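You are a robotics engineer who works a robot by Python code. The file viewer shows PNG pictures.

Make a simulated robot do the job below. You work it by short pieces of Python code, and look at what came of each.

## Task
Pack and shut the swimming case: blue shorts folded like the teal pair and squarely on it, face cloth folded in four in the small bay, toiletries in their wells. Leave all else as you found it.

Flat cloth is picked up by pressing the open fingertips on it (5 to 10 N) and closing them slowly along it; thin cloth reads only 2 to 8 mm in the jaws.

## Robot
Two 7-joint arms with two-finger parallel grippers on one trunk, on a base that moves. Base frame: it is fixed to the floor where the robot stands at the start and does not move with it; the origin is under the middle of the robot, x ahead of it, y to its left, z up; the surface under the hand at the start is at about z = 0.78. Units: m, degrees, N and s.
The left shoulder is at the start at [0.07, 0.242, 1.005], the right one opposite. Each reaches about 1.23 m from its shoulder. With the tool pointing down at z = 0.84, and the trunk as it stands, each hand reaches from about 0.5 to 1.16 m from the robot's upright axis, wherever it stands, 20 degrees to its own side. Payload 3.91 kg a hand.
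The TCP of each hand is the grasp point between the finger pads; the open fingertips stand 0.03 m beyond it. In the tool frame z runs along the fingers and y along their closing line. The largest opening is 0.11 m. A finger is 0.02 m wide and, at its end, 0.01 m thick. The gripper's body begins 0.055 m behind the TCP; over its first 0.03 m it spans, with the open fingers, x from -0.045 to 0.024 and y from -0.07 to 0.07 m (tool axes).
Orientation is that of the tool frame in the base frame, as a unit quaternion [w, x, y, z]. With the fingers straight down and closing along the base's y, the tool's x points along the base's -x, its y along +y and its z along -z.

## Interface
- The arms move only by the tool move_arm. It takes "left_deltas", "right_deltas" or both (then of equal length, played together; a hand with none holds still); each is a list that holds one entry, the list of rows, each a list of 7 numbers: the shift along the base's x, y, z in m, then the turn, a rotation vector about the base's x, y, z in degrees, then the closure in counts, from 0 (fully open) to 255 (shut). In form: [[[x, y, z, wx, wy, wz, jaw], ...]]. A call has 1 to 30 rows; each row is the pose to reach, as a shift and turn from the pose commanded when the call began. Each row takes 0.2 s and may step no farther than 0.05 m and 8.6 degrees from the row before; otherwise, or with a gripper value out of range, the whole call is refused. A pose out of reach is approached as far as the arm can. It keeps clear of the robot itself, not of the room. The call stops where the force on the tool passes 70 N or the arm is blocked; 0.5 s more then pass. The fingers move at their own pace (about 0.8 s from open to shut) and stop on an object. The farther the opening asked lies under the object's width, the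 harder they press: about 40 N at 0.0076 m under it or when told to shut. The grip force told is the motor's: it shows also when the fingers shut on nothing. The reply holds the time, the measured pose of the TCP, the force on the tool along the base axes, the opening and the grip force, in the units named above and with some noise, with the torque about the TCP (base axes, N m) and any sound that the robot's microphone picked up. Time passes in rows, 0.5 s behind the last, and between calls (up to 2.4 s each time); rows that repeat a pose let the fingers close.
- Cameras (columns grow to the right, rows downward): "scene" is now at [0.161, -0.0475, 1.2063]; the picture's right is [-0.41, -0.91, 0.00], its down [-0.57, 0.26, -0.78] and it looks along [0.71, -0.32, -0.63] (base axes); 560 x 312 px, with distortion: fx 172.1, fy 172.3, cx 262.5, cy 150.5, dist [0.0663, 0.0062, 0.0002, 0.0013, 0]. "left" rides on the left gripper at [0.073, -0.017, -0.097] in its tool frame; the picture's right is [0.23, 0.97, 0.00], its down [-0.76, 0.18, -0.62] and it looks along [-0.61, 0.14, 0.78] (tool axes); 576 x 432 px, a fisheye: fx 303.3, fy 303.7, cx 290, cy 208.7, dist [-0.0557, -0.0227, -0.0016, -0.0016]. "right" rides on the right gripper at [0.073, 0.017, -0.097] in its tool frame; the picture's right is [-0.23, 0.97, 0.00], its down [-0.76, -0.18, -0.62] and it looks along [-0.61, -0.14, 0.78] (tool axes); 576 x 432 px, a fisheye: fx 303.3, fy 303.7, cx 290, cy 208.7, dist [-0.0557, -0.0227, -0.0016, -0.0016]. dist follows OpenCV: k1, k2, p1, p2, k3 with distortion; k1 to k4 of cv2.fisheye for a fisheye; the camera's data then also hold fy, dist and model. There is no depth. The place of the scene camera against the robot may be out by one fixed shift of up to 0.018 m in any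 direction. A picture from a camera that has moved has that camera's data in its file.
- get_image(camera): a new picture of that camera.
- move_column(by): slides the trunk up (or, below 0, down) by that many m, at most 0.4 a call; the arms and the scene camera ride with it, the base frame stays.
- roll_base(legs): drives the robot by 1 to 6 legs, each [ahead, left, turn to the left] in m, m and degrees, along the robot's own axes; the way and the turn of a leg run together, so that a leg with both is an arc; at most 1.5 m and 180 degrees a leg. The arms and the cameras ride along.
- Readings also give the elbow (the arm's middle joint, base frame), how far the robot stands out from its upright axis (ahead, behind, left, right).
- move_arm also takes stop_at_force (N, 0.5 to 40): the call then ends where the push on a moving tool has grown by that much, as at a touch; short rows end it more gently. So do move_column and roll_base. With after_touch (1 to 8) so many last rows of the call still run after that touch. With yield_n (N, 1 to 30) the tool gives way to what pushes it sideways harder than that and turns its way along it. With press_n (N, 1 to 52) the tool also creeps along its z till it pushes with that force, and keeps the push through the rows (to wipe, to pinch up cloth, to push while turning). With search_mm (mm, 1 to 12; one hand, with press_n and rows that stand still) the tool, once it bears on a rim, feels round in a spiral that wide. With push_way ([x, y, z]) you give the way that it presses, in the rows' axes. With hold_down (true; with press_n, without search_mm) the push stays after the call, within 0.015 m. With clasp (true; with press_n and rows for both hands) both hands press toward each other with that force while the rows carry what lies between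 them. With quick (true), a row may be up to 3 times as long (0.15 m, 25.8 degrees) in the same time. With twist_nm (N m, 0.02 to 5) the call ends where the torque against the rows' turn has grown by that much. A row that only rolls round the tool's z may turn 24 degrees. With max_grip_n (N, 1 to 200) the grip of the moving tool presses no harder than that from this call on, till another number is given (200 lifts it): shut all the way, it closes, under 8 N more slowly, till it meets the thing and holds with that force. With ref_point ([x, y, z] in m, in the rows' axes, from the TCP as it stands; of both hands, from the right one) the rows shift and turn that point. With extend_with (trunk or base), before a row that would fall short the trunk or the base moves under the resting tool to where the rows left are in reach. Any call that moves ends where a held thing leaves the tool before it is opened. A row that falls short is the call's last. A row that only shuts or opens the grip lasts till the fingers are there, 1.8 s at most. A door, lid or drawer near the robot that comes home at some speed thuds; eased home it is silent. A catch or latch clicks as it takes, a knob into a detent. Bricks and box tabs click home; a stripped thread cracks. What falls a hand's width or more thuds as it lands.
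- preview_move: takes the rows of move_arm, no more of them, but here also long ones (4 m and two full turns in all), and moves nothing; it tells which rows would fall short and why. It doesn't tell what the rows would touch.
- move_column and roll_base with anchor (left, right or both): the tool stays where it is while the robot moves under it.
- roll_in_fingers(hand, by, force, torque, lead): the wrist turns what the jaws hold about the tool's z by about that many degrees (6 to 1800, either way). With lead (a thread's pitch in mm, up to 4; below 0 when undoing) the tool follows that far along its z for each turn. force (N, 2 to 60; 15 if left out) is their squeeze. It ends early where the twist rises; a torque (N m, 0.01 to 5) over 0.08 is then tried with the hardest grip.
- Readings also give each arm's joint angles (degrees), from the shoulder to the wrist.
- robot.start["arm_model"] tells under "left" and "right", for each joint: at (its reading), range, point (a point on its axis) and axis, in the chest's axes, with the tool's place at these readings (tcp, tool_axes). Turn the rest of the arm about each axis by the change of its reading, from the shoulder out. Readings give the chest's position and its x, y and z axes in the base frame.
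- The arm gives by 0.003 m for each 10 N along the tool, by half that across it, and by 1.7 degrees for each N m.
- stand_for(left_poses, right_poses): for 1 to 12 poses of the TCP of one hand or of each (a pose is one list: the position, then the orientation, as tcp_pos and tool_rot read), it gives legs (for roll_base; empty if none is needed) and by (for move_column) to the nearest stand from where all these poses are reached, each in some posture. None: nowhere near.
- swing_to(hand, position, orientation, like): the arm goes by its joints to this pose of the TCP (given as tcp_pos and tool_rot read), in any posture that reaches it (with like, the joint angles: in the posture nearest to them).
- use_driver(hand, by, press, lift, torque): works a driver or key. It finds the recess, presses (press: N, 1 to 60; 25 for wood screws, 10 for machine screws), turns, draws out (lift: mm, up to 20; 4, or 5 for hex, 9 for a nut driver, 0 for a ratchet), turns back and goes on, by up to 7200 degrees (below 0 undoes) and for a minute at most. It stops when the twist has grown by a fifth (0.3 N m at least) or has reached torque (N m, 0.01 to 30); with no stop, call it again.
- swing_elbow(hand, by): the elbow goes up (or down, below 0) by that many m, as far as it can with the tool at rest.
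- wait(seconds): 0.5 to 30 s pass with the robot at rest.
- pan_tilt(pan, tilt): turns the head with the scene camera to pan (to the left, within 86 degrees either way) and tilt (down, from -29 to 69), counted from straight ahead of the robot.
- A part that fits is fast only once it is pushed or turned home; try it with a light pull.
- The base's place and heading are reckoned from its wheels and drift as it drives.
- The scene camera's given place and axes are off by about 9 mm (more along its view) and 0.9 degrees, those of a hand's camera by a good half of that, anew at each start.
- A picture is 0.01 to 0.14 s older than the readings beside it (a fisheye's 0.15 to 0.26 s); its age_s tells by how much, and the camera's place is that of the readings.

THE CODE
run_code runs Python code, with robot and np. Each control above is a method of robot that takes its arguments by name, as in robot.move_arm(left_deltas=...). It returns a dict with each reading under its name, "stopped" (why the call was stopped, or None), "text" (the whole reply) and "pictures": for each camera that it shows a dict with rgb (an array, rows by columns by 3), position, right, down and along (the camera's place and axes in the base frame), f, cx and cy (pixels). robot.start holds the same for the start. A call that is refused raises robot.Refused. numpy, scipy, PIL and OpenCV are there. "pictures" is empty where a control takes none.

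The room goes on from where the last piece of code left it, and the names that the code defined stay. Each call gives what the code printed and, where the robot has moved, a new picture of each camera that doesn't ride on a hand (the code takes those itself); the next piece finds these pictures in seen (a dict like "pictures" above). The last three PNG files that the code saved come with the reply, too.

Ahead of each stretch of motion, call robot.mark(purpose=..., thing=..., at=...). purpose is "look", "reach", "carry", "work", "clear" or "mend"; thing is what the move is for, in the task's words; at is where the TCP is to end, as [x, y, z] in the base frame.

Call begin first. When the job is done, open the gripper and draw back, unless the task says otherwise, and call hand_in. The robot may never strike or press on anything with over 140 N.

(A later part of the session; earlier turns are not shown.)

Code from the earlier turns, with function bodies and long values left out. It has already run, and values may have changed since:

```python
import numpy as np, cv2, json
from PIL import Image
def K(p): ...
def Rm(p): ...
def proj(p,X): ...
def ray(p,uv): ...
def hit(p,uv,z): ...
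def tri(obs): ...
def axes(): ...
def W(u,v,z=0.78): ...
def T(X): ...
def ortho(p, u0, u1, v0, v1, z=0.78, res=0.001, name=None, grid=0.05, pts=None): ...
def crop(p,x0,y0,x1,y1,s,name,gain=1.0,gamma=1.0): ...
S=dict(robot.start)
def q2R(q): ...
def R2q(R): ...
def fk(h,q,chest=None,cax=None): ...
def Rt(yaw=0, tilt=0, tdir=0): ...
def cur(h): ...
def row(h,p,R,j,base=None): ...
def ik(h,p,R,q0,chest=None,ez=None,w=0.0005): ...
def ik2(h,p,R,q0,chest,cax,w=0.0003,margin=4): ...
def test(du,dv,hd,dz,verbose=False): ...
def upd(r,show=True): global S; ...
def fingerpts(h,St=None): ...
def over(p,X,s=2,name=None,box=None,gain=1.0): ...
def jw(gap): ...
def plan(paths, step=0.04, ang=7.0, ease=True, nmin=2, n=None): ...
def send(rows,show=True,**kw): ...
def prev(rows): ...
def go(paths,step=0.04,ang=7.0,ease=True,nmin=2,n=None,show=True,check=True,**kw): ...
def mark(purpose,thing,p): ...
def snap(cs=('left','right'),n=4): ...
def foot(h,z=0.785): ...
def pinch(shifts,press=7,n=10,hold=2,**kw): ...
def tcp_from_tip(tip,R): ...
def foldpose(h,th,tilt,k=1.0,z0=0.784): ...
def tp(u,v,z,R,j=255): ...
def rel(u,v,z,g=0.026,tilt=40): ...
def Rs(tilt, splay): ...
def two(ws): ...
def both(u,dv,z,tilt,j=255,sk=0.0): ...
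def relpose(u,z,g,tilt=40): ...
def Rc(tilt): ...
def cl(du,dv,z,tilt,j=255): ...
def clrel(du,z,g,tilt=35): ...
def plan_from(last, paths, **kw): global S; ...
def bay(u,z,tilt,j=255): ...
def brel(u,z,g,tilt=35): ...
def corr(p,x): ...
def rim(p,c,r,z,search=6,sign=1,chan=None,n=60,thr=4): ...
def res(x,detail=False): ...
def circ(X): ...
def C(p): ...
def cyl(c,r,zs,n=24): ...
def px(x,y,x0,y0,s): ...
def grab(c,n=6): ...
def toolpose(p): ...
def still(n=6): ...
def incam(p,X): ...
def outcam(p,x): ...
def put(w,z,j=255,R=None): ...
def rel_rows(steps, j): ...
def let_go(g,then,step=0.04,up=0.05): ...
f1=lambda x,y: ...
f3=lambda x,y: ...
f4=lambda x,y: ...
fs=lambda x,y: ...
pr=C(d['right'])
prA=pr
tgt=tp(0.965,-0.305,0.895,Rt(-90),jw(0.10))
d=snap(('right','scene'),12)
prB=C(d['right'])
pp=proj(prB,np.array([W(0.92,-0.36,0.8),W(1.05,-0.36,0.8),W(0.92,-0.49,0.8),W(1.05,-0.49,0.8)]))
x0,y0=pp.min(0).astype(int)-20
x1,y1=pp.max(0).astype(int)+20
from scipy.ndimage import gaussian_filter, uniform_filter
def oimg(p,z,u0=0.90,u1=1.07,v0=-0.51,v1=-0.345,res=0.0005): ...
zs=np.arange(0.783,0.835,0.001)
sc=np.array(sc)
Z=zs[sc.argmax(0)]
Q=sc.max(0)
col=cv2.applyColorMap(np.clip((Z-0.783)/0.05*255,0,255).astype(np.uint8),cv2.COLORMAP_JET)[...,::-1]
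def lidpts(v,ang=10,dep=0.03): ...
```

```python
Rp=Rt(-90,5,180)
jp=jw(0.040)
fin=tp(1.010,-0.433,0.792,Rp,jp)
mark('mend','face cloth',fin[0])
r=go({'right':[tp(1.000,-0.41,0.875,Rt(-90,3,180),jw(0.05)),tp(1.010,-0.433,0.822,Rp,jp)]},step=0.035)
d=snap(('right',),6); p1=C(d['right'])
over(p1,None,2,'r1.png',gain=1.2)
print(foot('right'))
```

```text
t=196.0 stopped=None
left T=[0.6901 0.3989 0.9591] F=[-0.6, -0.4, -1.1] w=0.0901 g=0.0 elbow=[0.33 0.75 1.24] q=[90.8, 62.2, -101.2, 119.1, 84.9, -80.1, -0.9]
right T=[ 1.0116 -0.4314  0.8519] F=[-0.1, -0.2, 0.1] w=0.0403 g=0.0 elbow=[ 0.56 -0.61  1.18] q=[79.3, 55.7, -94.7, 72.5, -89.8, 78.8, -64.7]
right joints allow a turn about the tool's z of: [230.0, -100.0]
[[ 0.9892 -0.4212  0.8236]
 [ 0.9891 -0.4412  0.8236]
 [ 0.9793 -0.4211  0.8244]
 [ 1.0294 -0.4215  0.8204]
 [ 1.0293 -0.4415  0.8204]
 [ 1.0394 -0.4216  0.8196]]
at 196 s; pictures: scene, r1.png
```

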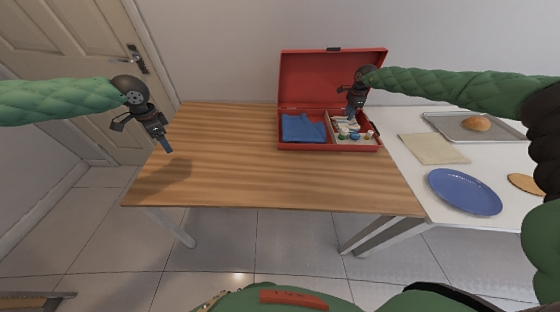

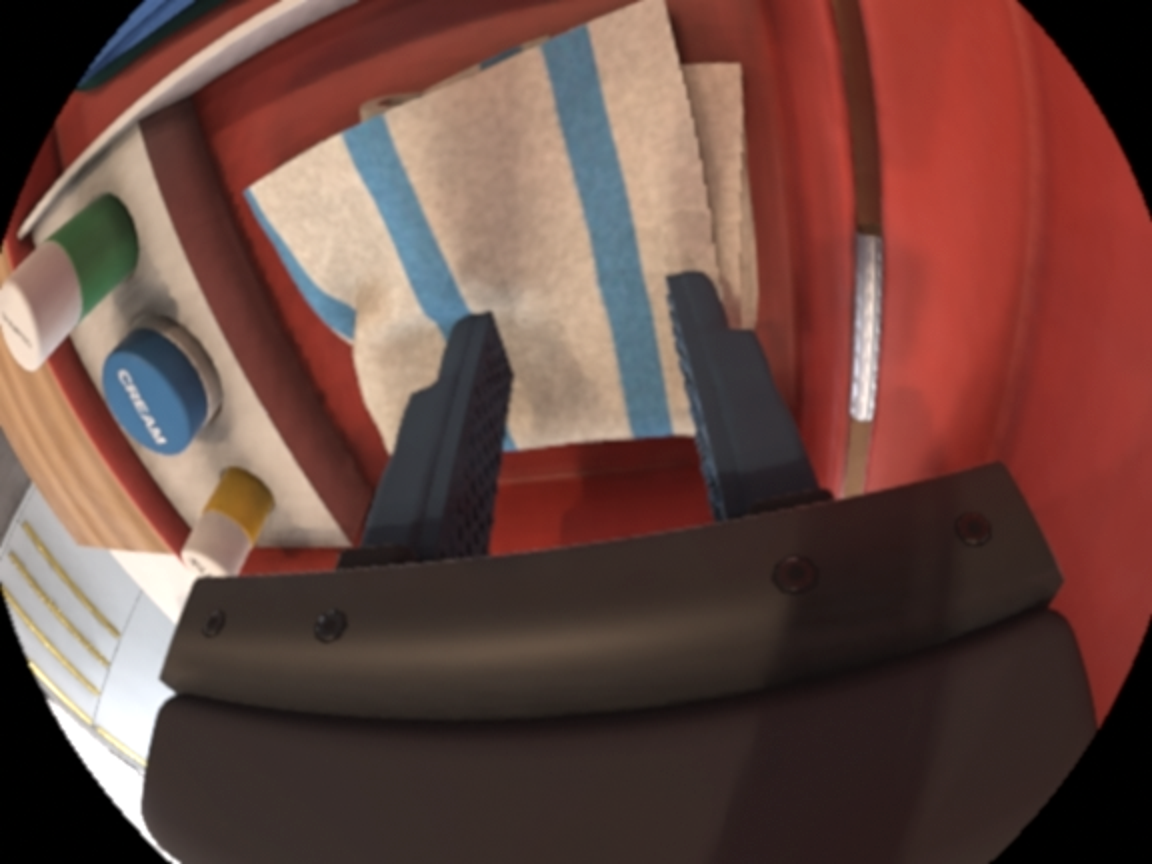

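```python
r=send({'right':rel_rows([(0,0,-0.005*k) for k in range(1,9)],jp)},stop_at_force=5)
print(S['right_moment'],T(np.array(S['right_moment'])), T(np.array(S['right_wrist_force'])))
print(foot('right'))
d=snap(('right',),6); p2=C(d['right'])
over(p2,None,2,'r1.png',gain=1.2)
```

```text
t=198.0 stopped=stopped in row 7 (right hand): the force on the tool changed by as much as was asked; the commanded pose now lies on the row's line, as far along as the tool got
left T=[0.6901 0.3991 0.959 ] F=[0.3, -0.7, -0.4] w=0.0901 g=0.0 elbow=[0.33 0.75 1.24] q=[90.8, 62.1, -101.2, 119.0, 84.9, -80.1, -0.9]
right T=[ 1.0132 -0.4315  0.8276] F=[-0.7, 0.2, 3.2] w=0.0402 g=0.0 elbow=[ 0.57 -0.6   1.17] q=[77.6, 54.8, -94.7, 71.1, -90.1, 77.3, -65.3]
right joints allow a turn about the tool's z of: [230.0, -100.0]
stopped in row 7 (right hand): the force on the tool changed by as much as was asked; the commanded pose now lies on the row's line, as far along as the tool got
[0.01, 0.04, 0.01] [-0.0071  0.0406  0.01  ] [-0.7208 -0.102   3.2   ]
[[ 0.9908 -0.4212  0.7994]
 [ 0.9907 -0.4412  0.7993]
 [ 0.9809 -0.4211  0.8002]
 [ 1.0309 -0.4215  0.7961]
 [ 1.0307 -0.4415  0.796 ]
 [ 1.0409 -0.4216  0.7953]]
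at 198 s; pictures: scene, r1.png
```

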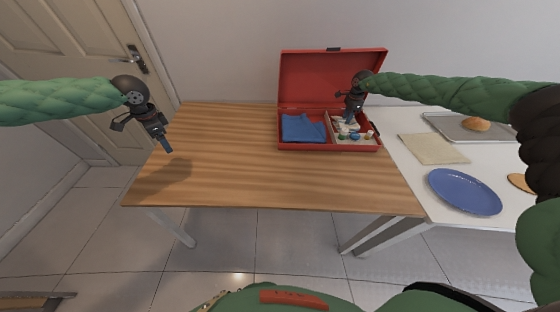

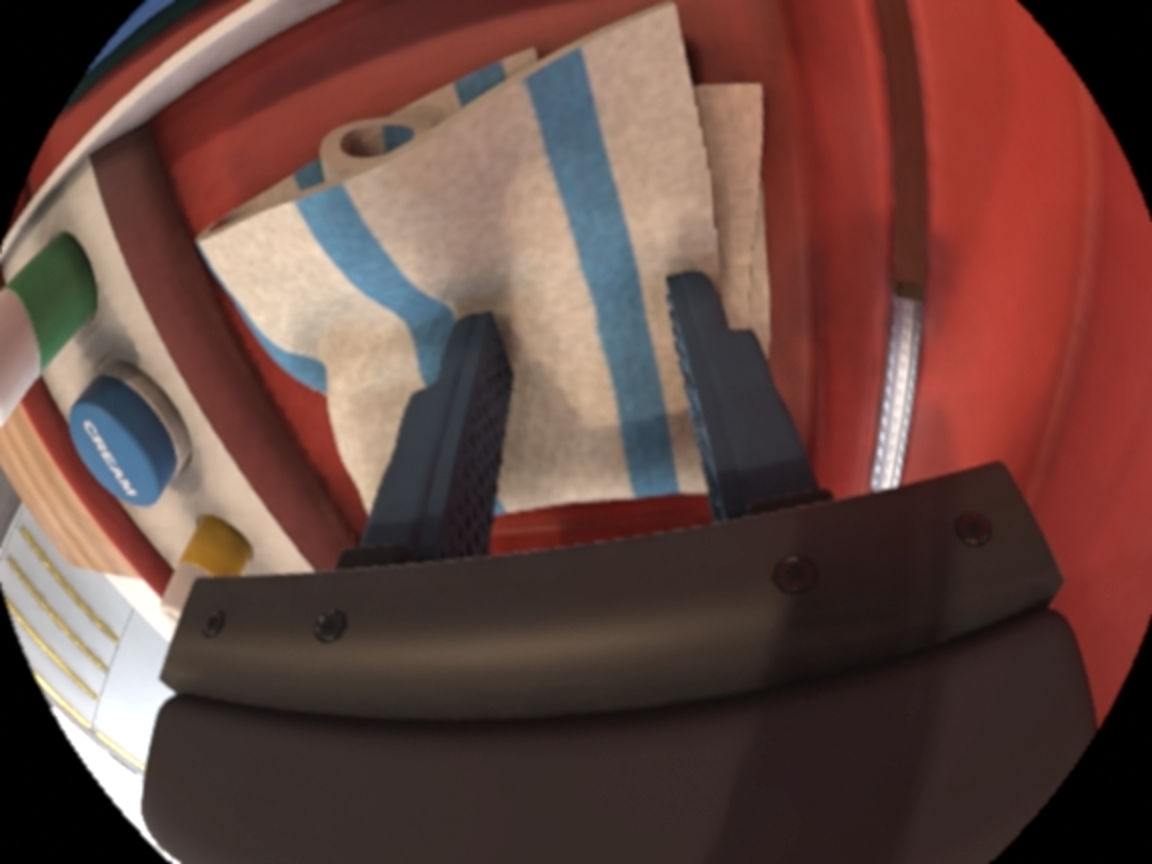

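```python
d=snap(('right',),12); p2=C(d['right'])
ortho(p2,0.94,1.08,-0.50,-0.34,z=0.794,res=0.00016,name='o1.png',grid=0.01)
over(p2,None,9,'r2.png',box=(320,0,410,200),gain=1.2)
over(p1,None,9,'r3.png',box=(320,0,410,200),gain=1.2)
```

```text
at 198 s; pictures: o1.png, r2.png, r3.png
```

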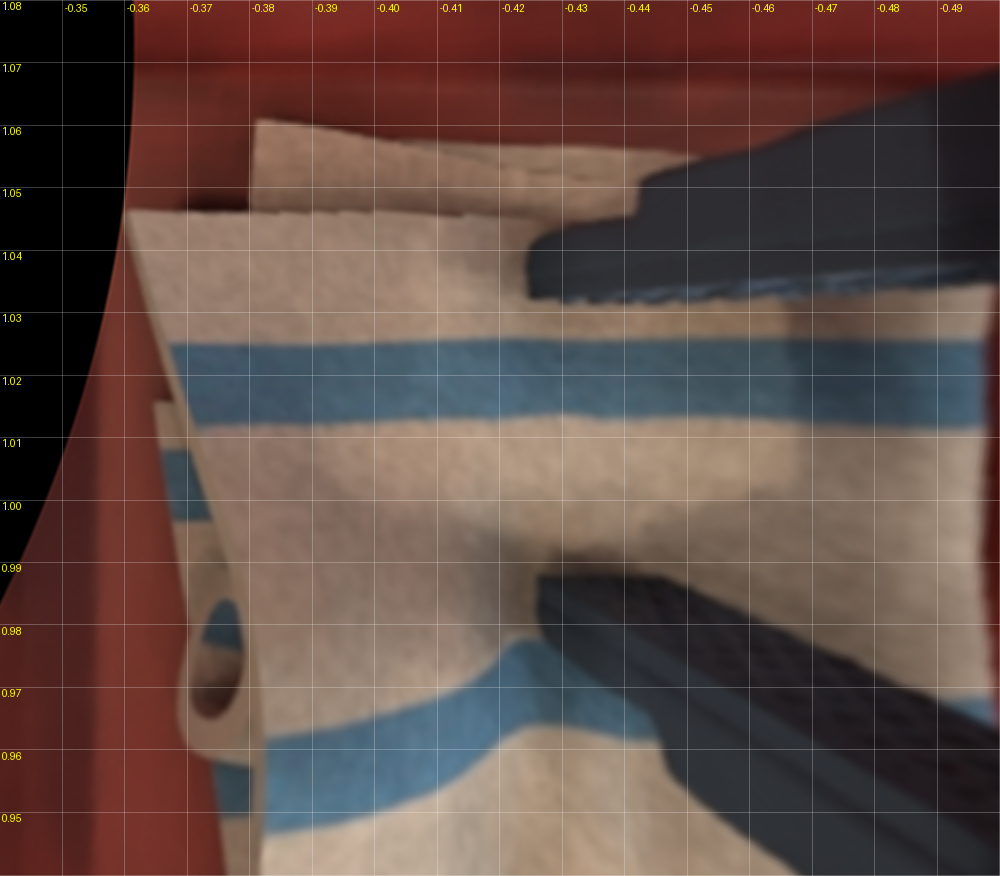

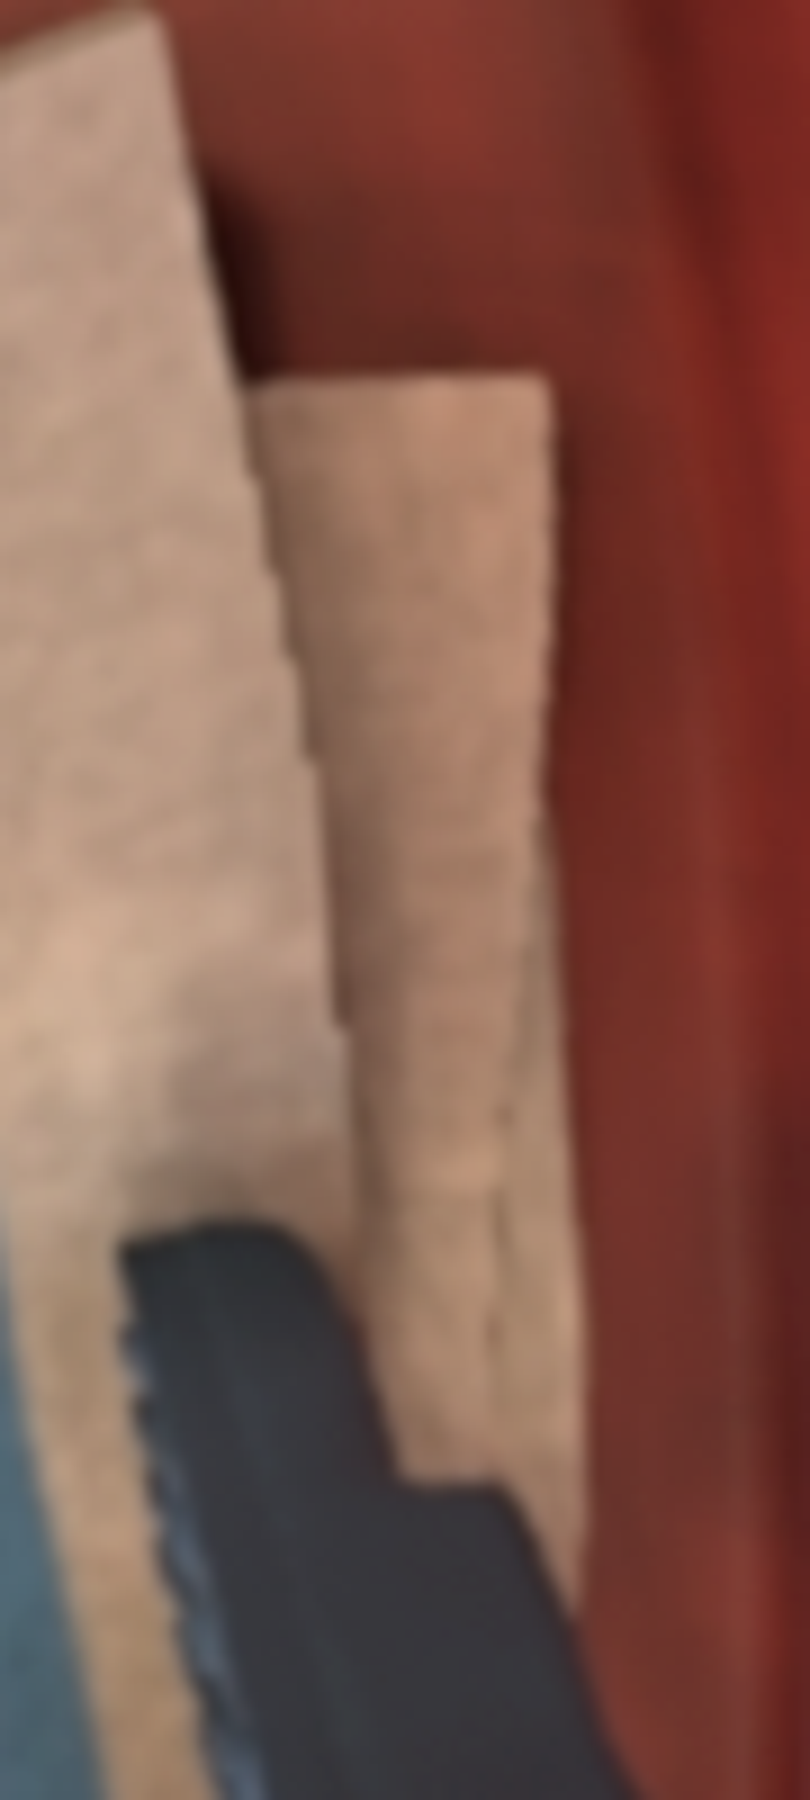

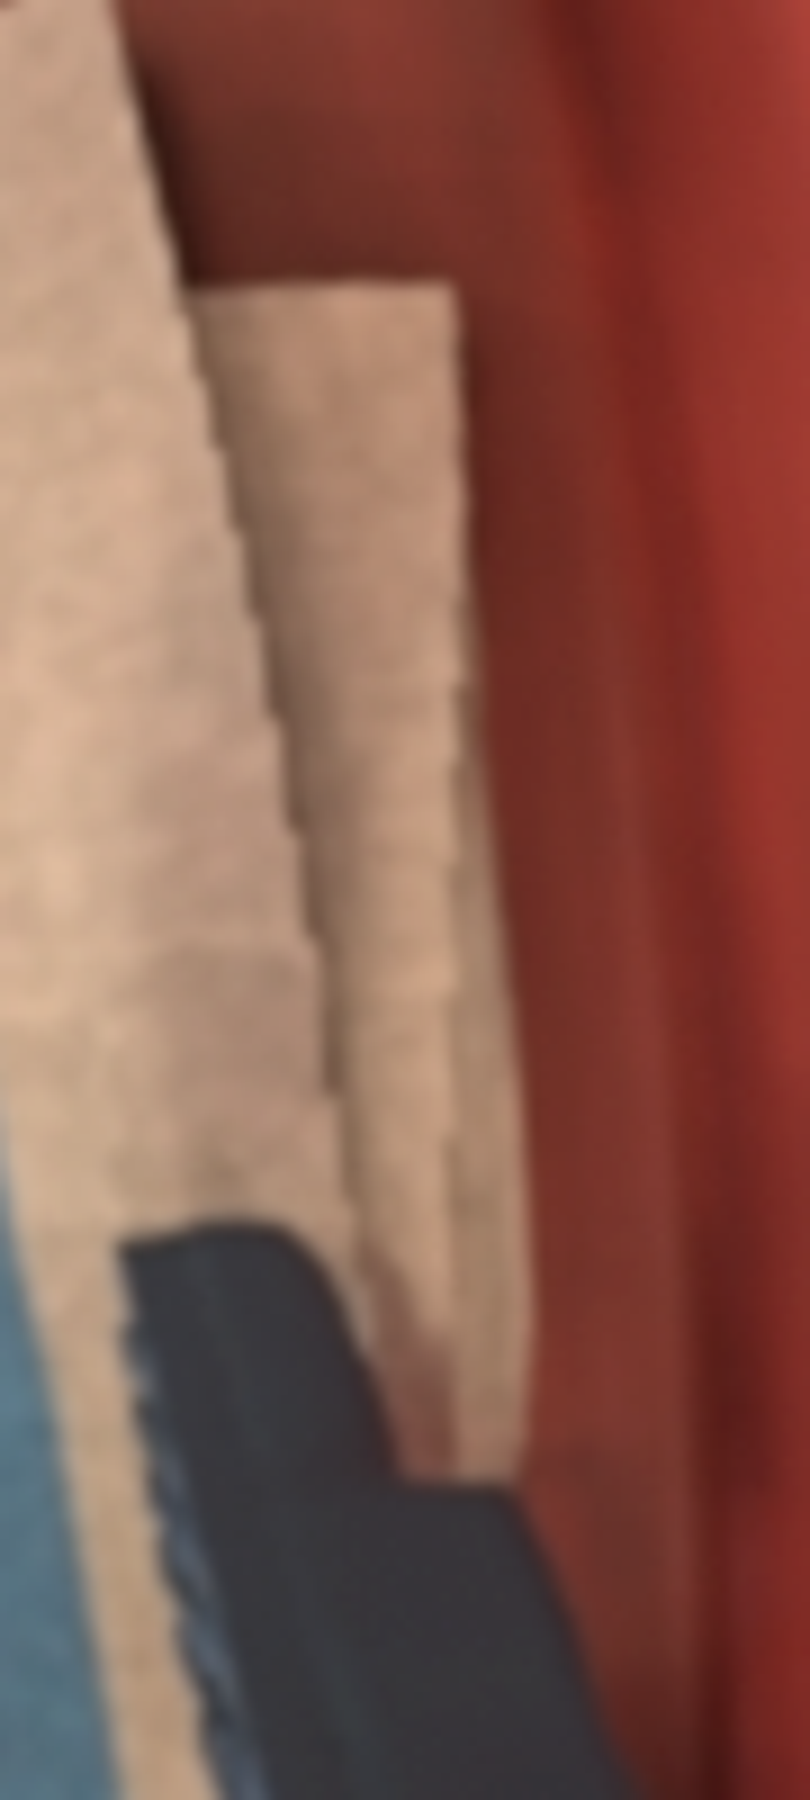

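```python
def pinch_rows(g0,g1,n,anchor=-1):
    rows=[]
    for k in range(1,n+1):
        g=g0+(g1-g0)*k/n
        du=anchor*(g0-g)/2
        rows+=rel_rows([(du,0,0)],jw(g))
    return rows
rows=pinch_rows(0.040,0.026,4); rows+= [rows[-1]]
r=send({'right':rows},press_n=3.5)
print(T(np.array(S['right_moment'])), T(np.array(S['right_wrist_force'])))
print(foot('right'))
d=snap(('right',),10); p3=C(d['right'])
ortho(p3,0.94,1.08,-0.50,-0.34,z=0.794,res=0.00016,name='o1.png',grid=0.01)
over(p3,None,2,'r1.png',gain=1.2)
```

```text
t=199.9 stopped=None
left T=[0.69   0.3992 0.9591] F=[0.1, 0.3, 0.5] w=0.0901 g=0.1 elbow=[0.33 0.75 1.24] q=[90.8, 62.2, -101.2, 119.1, 84.9, -80.1, -0.9]
right T=[ 1.0052 -0.4322  0.8286] F=[0.7, -0.7, 2.7] w=0.0251 g=2.1 elbow=[ 0.56 -0.6   1.17] q=[77.6, 55.4, -94.8, 72.3, -90.4, 77.5, -64.5]
right joints allow a turn about the tool's z of: [230.0, -100.0]
[0.0142 0.0173 0.    ] [ 0.9242 -0.3548  2.7   ]
[[ 0.9903 -0.4222  0.7997]
 [ 0.9901 -0.4422  0.7998]
 [ 0.9803 -0.4221  0.8005]
 [ 1.0153 -0.4224  0.7976]
 [ 1.0151 -0.4424  0.7977]
 [ 1.0253 -0.4225  0.7968]]
at 200 s; pictures: scene, o1.png, r1.png
```

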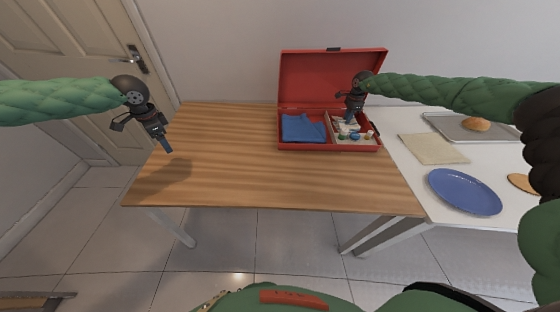

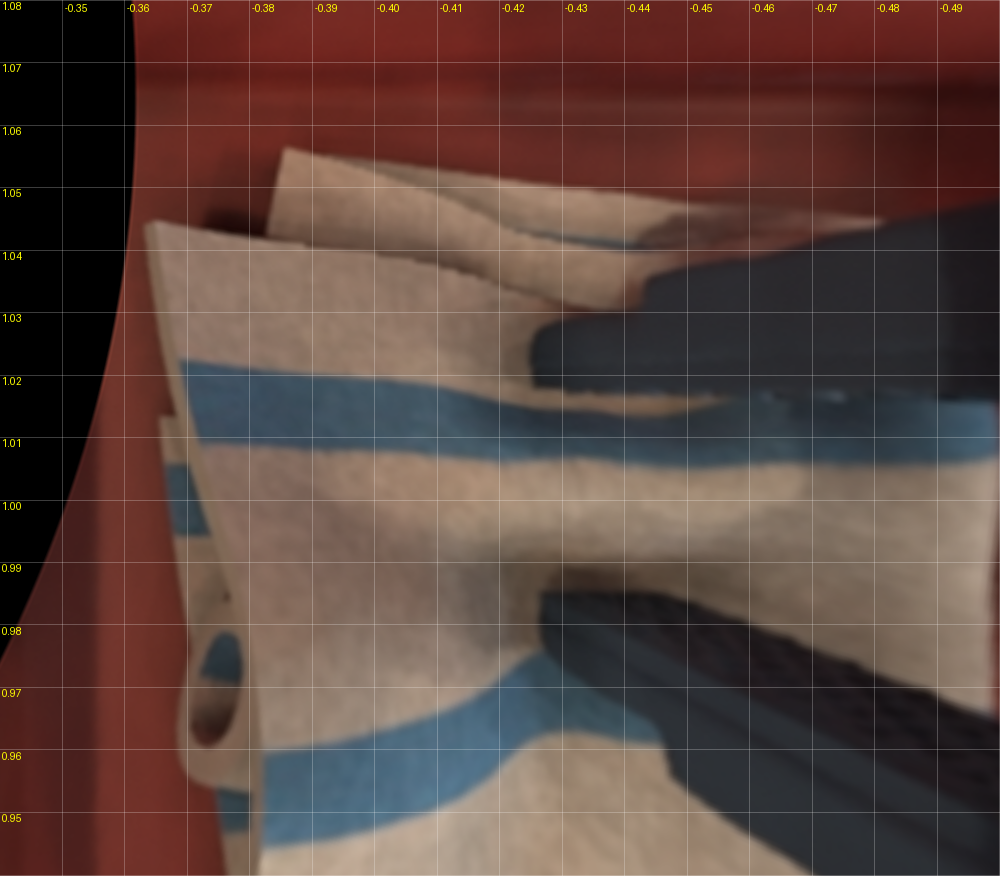

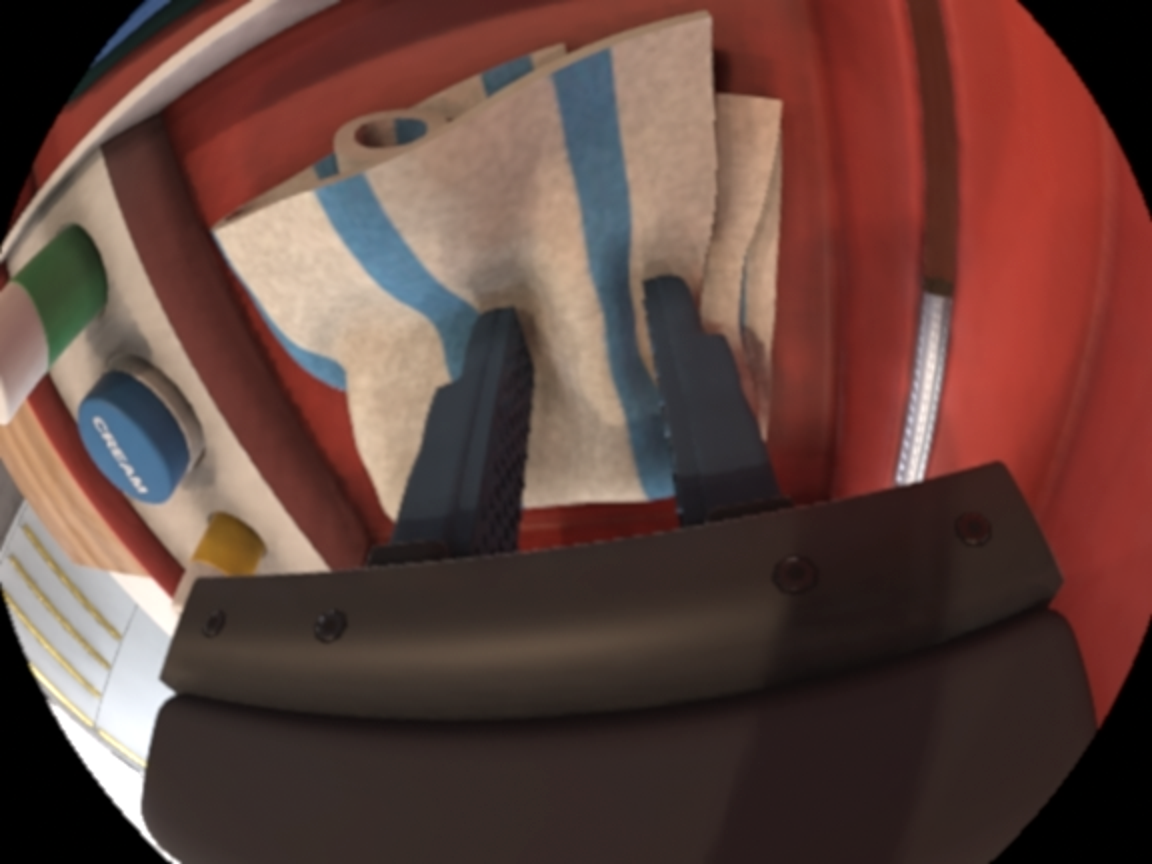

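```python
rows=pinch_rows(0.026,0.008,5); last=rows[-1]
rows+= [last[:6]+[248],last[:6]+[255],last[:6]+[255]]
r=send({'right':rows},press_n=4)
print(T(np.array(S['right_moment'])), T(np.array(S['right_wrist_force'])))
print(foot('right'))
d=snap(('right',),10); p4=C(d['right'])
ortho(p4,0.94,1.08,-0.50,-0.34,z=0.794,res=0.00016,name='o1.png',grid=0.01)
over(p4,None,2,'r1.png',gain=1.2)
```

```text
t=201.7 stopped=None
left T=[0.69   0.3992 0.9591] F=[-0.3, 0.2, 0.2] w=0.0901 g=0.1 elbow=[0.33 0.75 1.24] q=[90.8, 62.2, -101.2, 119.0, 84.9, -80.1, -0.9]
right T=[ 0.9975 -0.4316  0.8303] F=[2.8, -0.9, 4.7] w=0.0099 g=39.5 elbow=[ 0.56 -0.61  1.17] q=[77.5, 56.6, -94.7, 74.2, -90.7, 77.0, -63.9]
right joints allow a turn about the tool's z of: [230.0, -100.0]
[ 0.0305 -0.1178  0.04  ] [2.924  0.3167 4.7   ]
[[ 0.9903 -0.4214  0.8008]
 [ 0.9902 -0.4414  0.8007]
 [ 0.9803 -0.4214  0.8016]
 [ 1.0002 -0.4215  0.8   ]
 [ 1.0001 -0.4415  0.8   ]
 [ 1.0102 -0.4215  0.7993]]
at 202 s; pictures: scene, o1.png, r1.png
```

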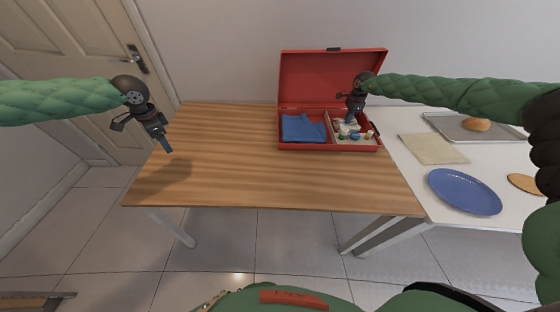

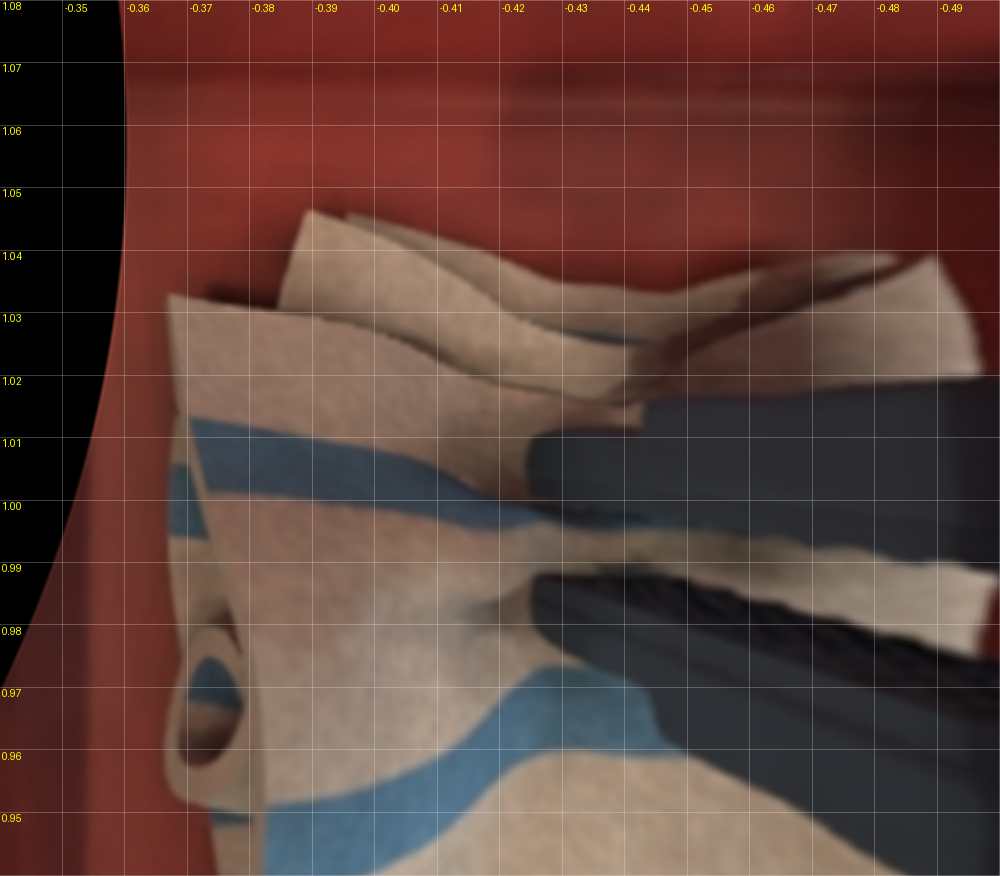

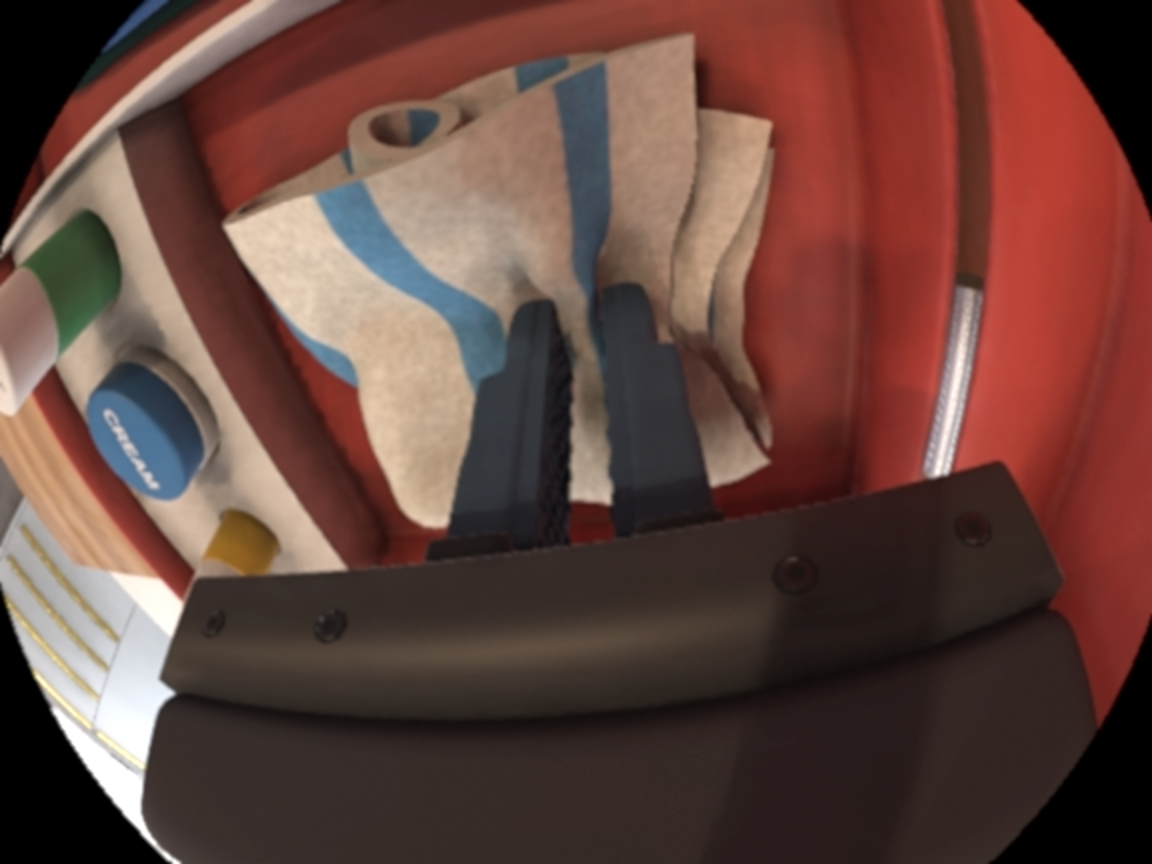

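```python
t1=tp(0.975,-0.432,0.865,Rt(-90,3,0),255)
mark('mend','face cloth',t1[0])
r=go({'right':[t1]},step=0.02)
d=snap(('right','scene'),8); p5=C(d['right'])
over(p5,None,2,'r1.png',gain=1.2)
over(d['scene'],None,10,'s1.png',box=(305,75,400,155))
```

```text
t=203.2 stopped=None
left T=[0.6899 0.3988 0.9594] F=[0.7, 0.1, -0.3] w=0.0901 g=0.0 elbow=[0.33 0.75 1.24] q=[90.8, 62.1, -101.2, 119.0, 85.0, -80.1, -0.9]
right T=[ 0.9721 -0.4326  0.8933] F=[0.4, -0.2, 0.2] w=0.009 g=39.3 elbow=[ 0.52 -0.66  1.19] q=[80.4, 62.9, -92.9, 85.4, -95.1, 75.7, -58.5]
right joints allow a turn about the tool's z of: [230.0, -110.0]
at 203 s; pictures: scene, r1.png, s1.png
```

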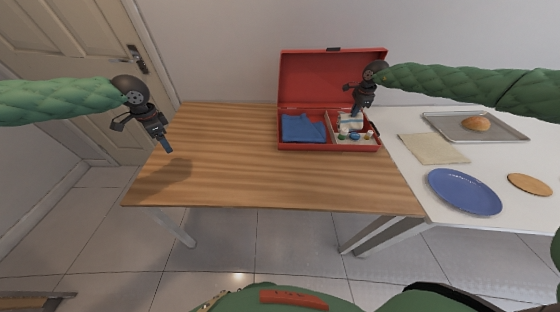

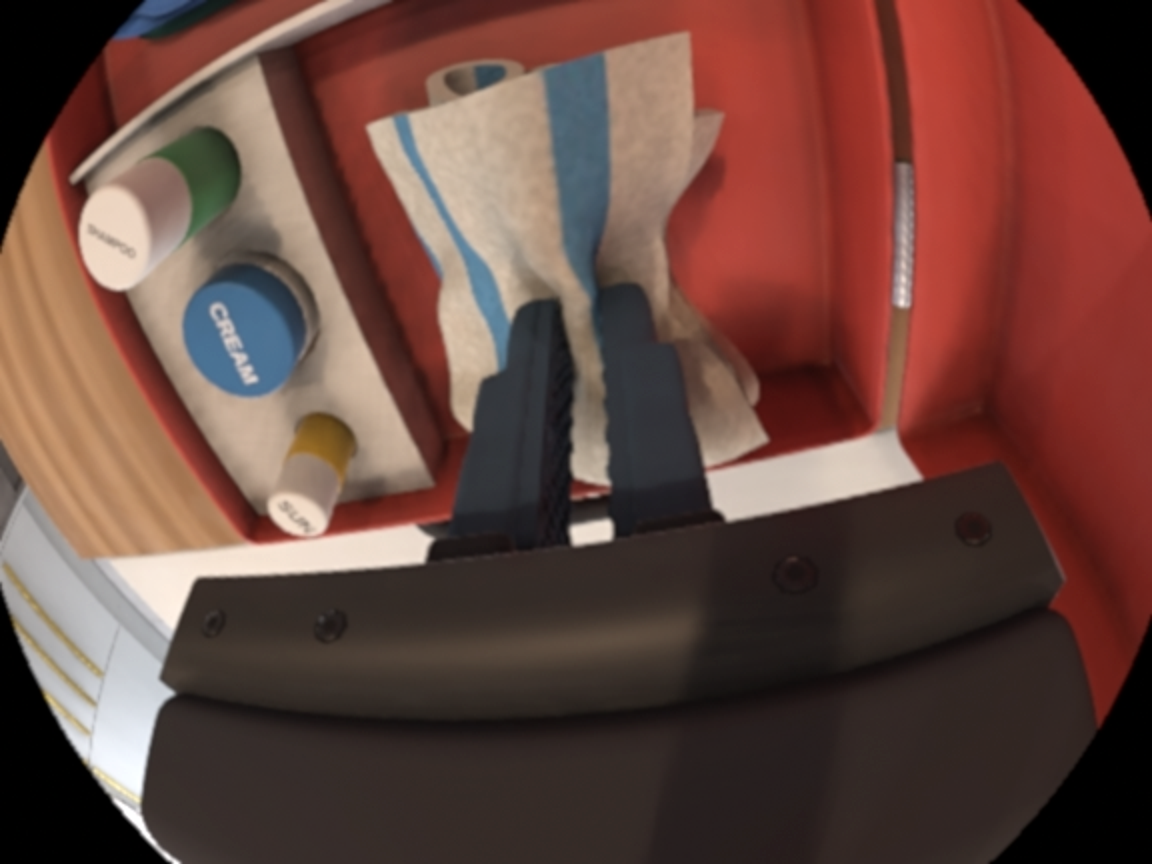

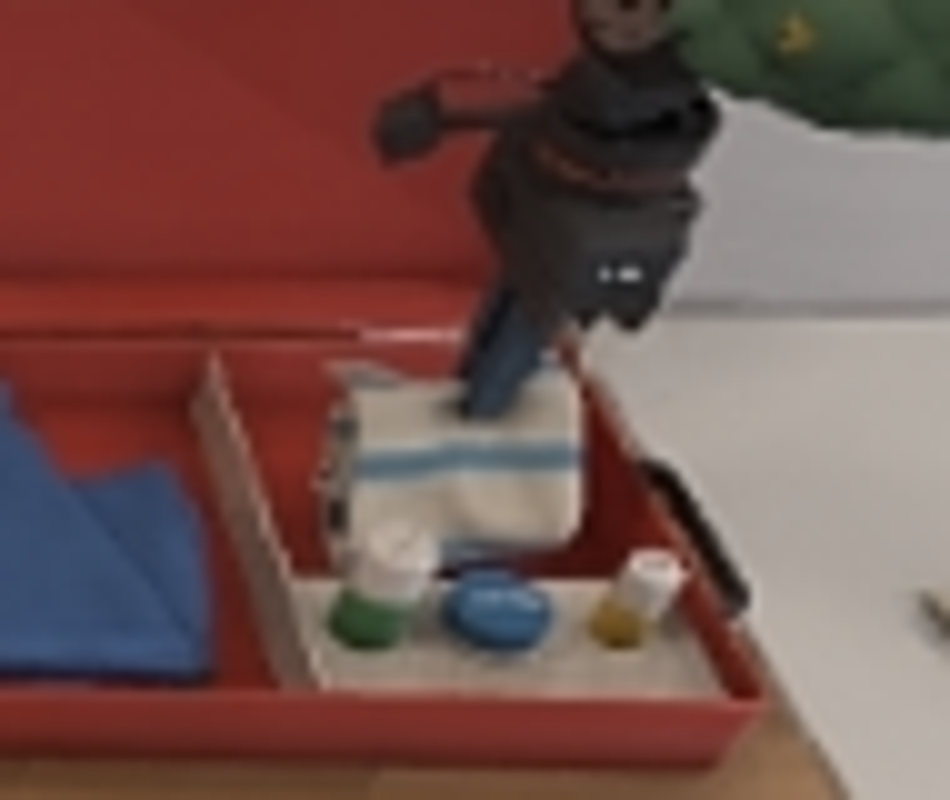

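```python
j1=jw(0.013)
rows=rel_rows([(0,0,0.008),(0,0,0.018),(0,0,0.025)],255)+rel_rows([(0,0,0.025)]*3,j1)
r=send({'right':rows})
d=snap(('right','scene'),8); p6=C(d['right'])
over(p6,None,2,'r1.png',gain=1.2)
over(d['scene'],None,10,'s1.png',box=(305,75,400,155))
```

```text
t=205.6 stopped=None
left T=[0.69   0.3983 0.9598] F=[0.3, -0.1, 0.4] w=0.0901 g=0.1 elbow=[0.33 0.75 1.24] q=[90.8, 62.1, -101.2, 119.0, 84.9, -80.1, -0.9]
right T=[ 0.9726 -0.4322  0.9195] F=[-0.5, 0.6, 0.1] w=0.0122 g=0.1 elbow=[ 0.51 -0.66  1.2 ] q=[81.7, 63.5, -92.1, 86.5, -95.1, 77.7, -58.2]
right joints allow a turn about the tool's z of: [230.0, -110.0]
at 206 s; pictures: scene, r1.png, s1.png
```

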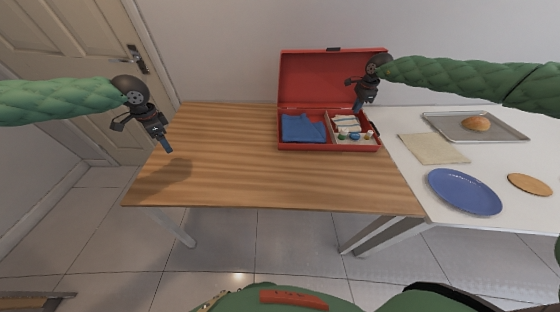

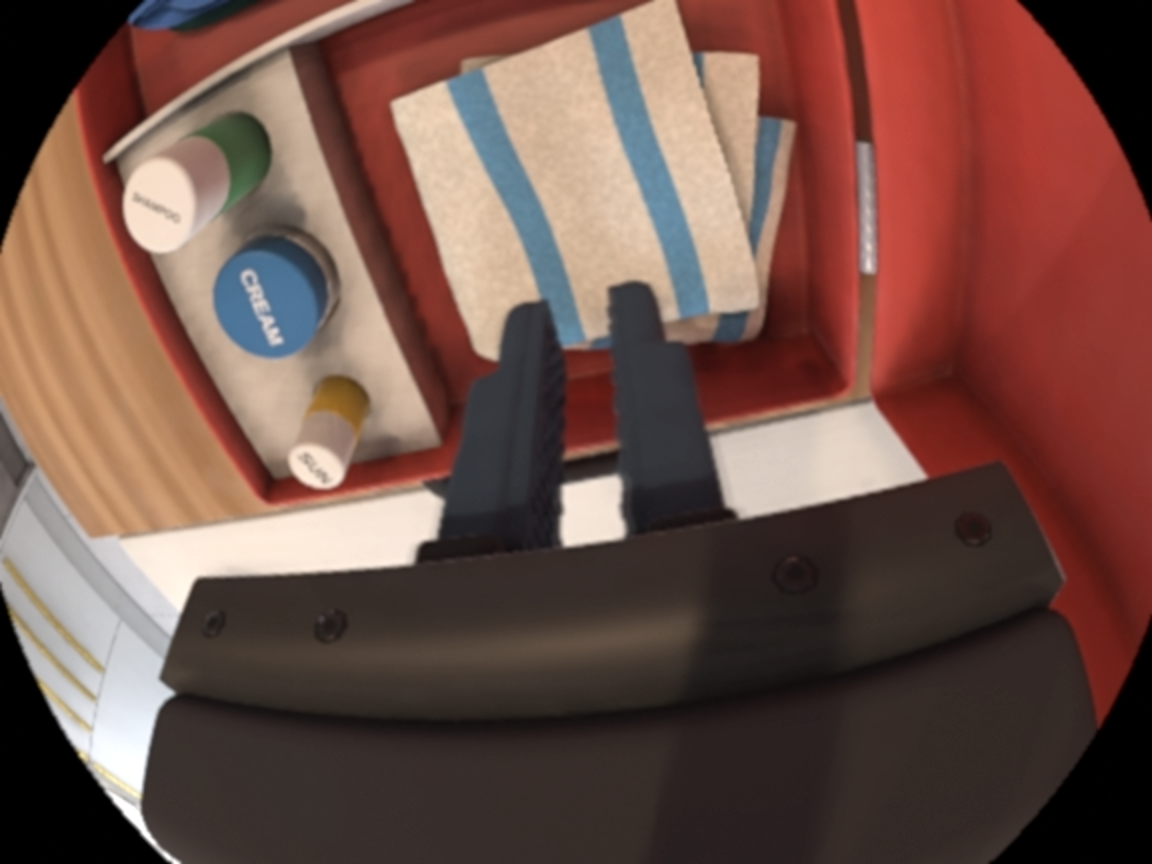

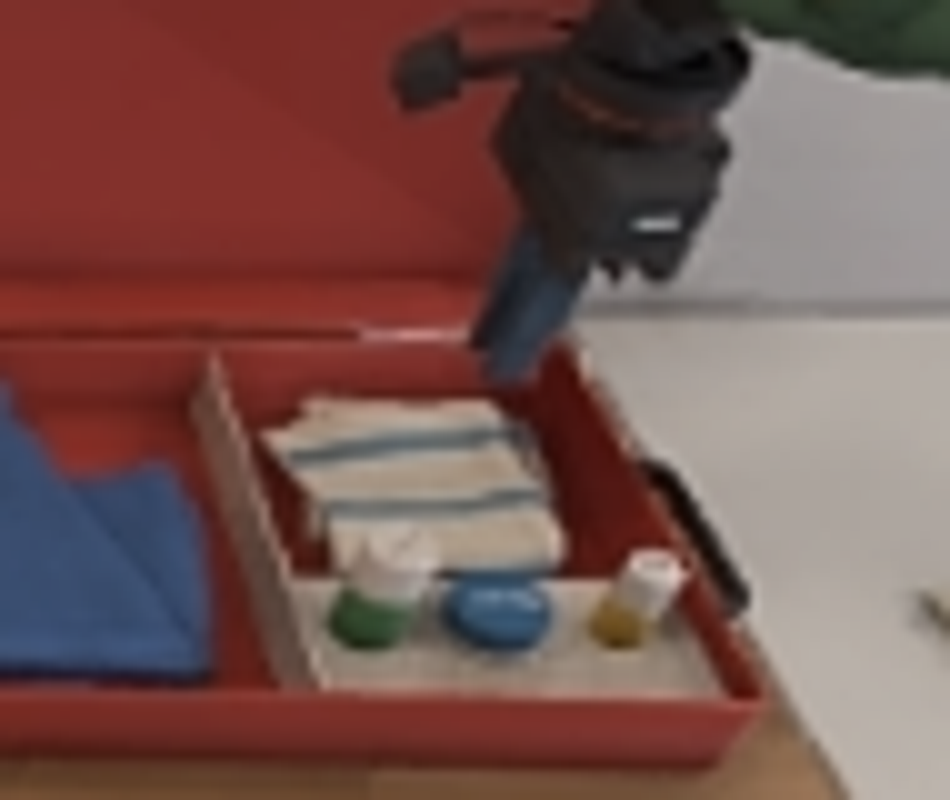

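```python
print(S.get('text','')[-300:])
d=snap(('right','scene'),12); p6=C(d['right'])
ortho(p6,0.88,1.08,-0.53,-0.33,z=0.80,res=0.0002,name='o1.png',grid=0.02)
over(p6,None,6,'r2.png',box=(185,0,410,190),gain=1.2)
over(d['scene'],None,18,'s1.png',box=(322,105,372,140))
print(T(p6['position']))
```

```text
-110.0]
trunk travel left (down, up): [-0.689, 0.251]
robot x, y, heading: [0.0703, -0.0305, -16.0]
stands out: [0.882, 0.27, 0.79, 0.79]
chest position: [0.0804, -0.0342, 1.2431]
chest axes: [[0.9612, -0.2757, -0.0088], [0.2758, 0.9612, 0.0008], [0.0083, -0.0032, 1.0]]
head pan, tilt: [-6.1, 48.0]
[ 0.9855 -0.3606  1.0161]
at 206 s; pictures: o1.png, r2.png, s1.png
```

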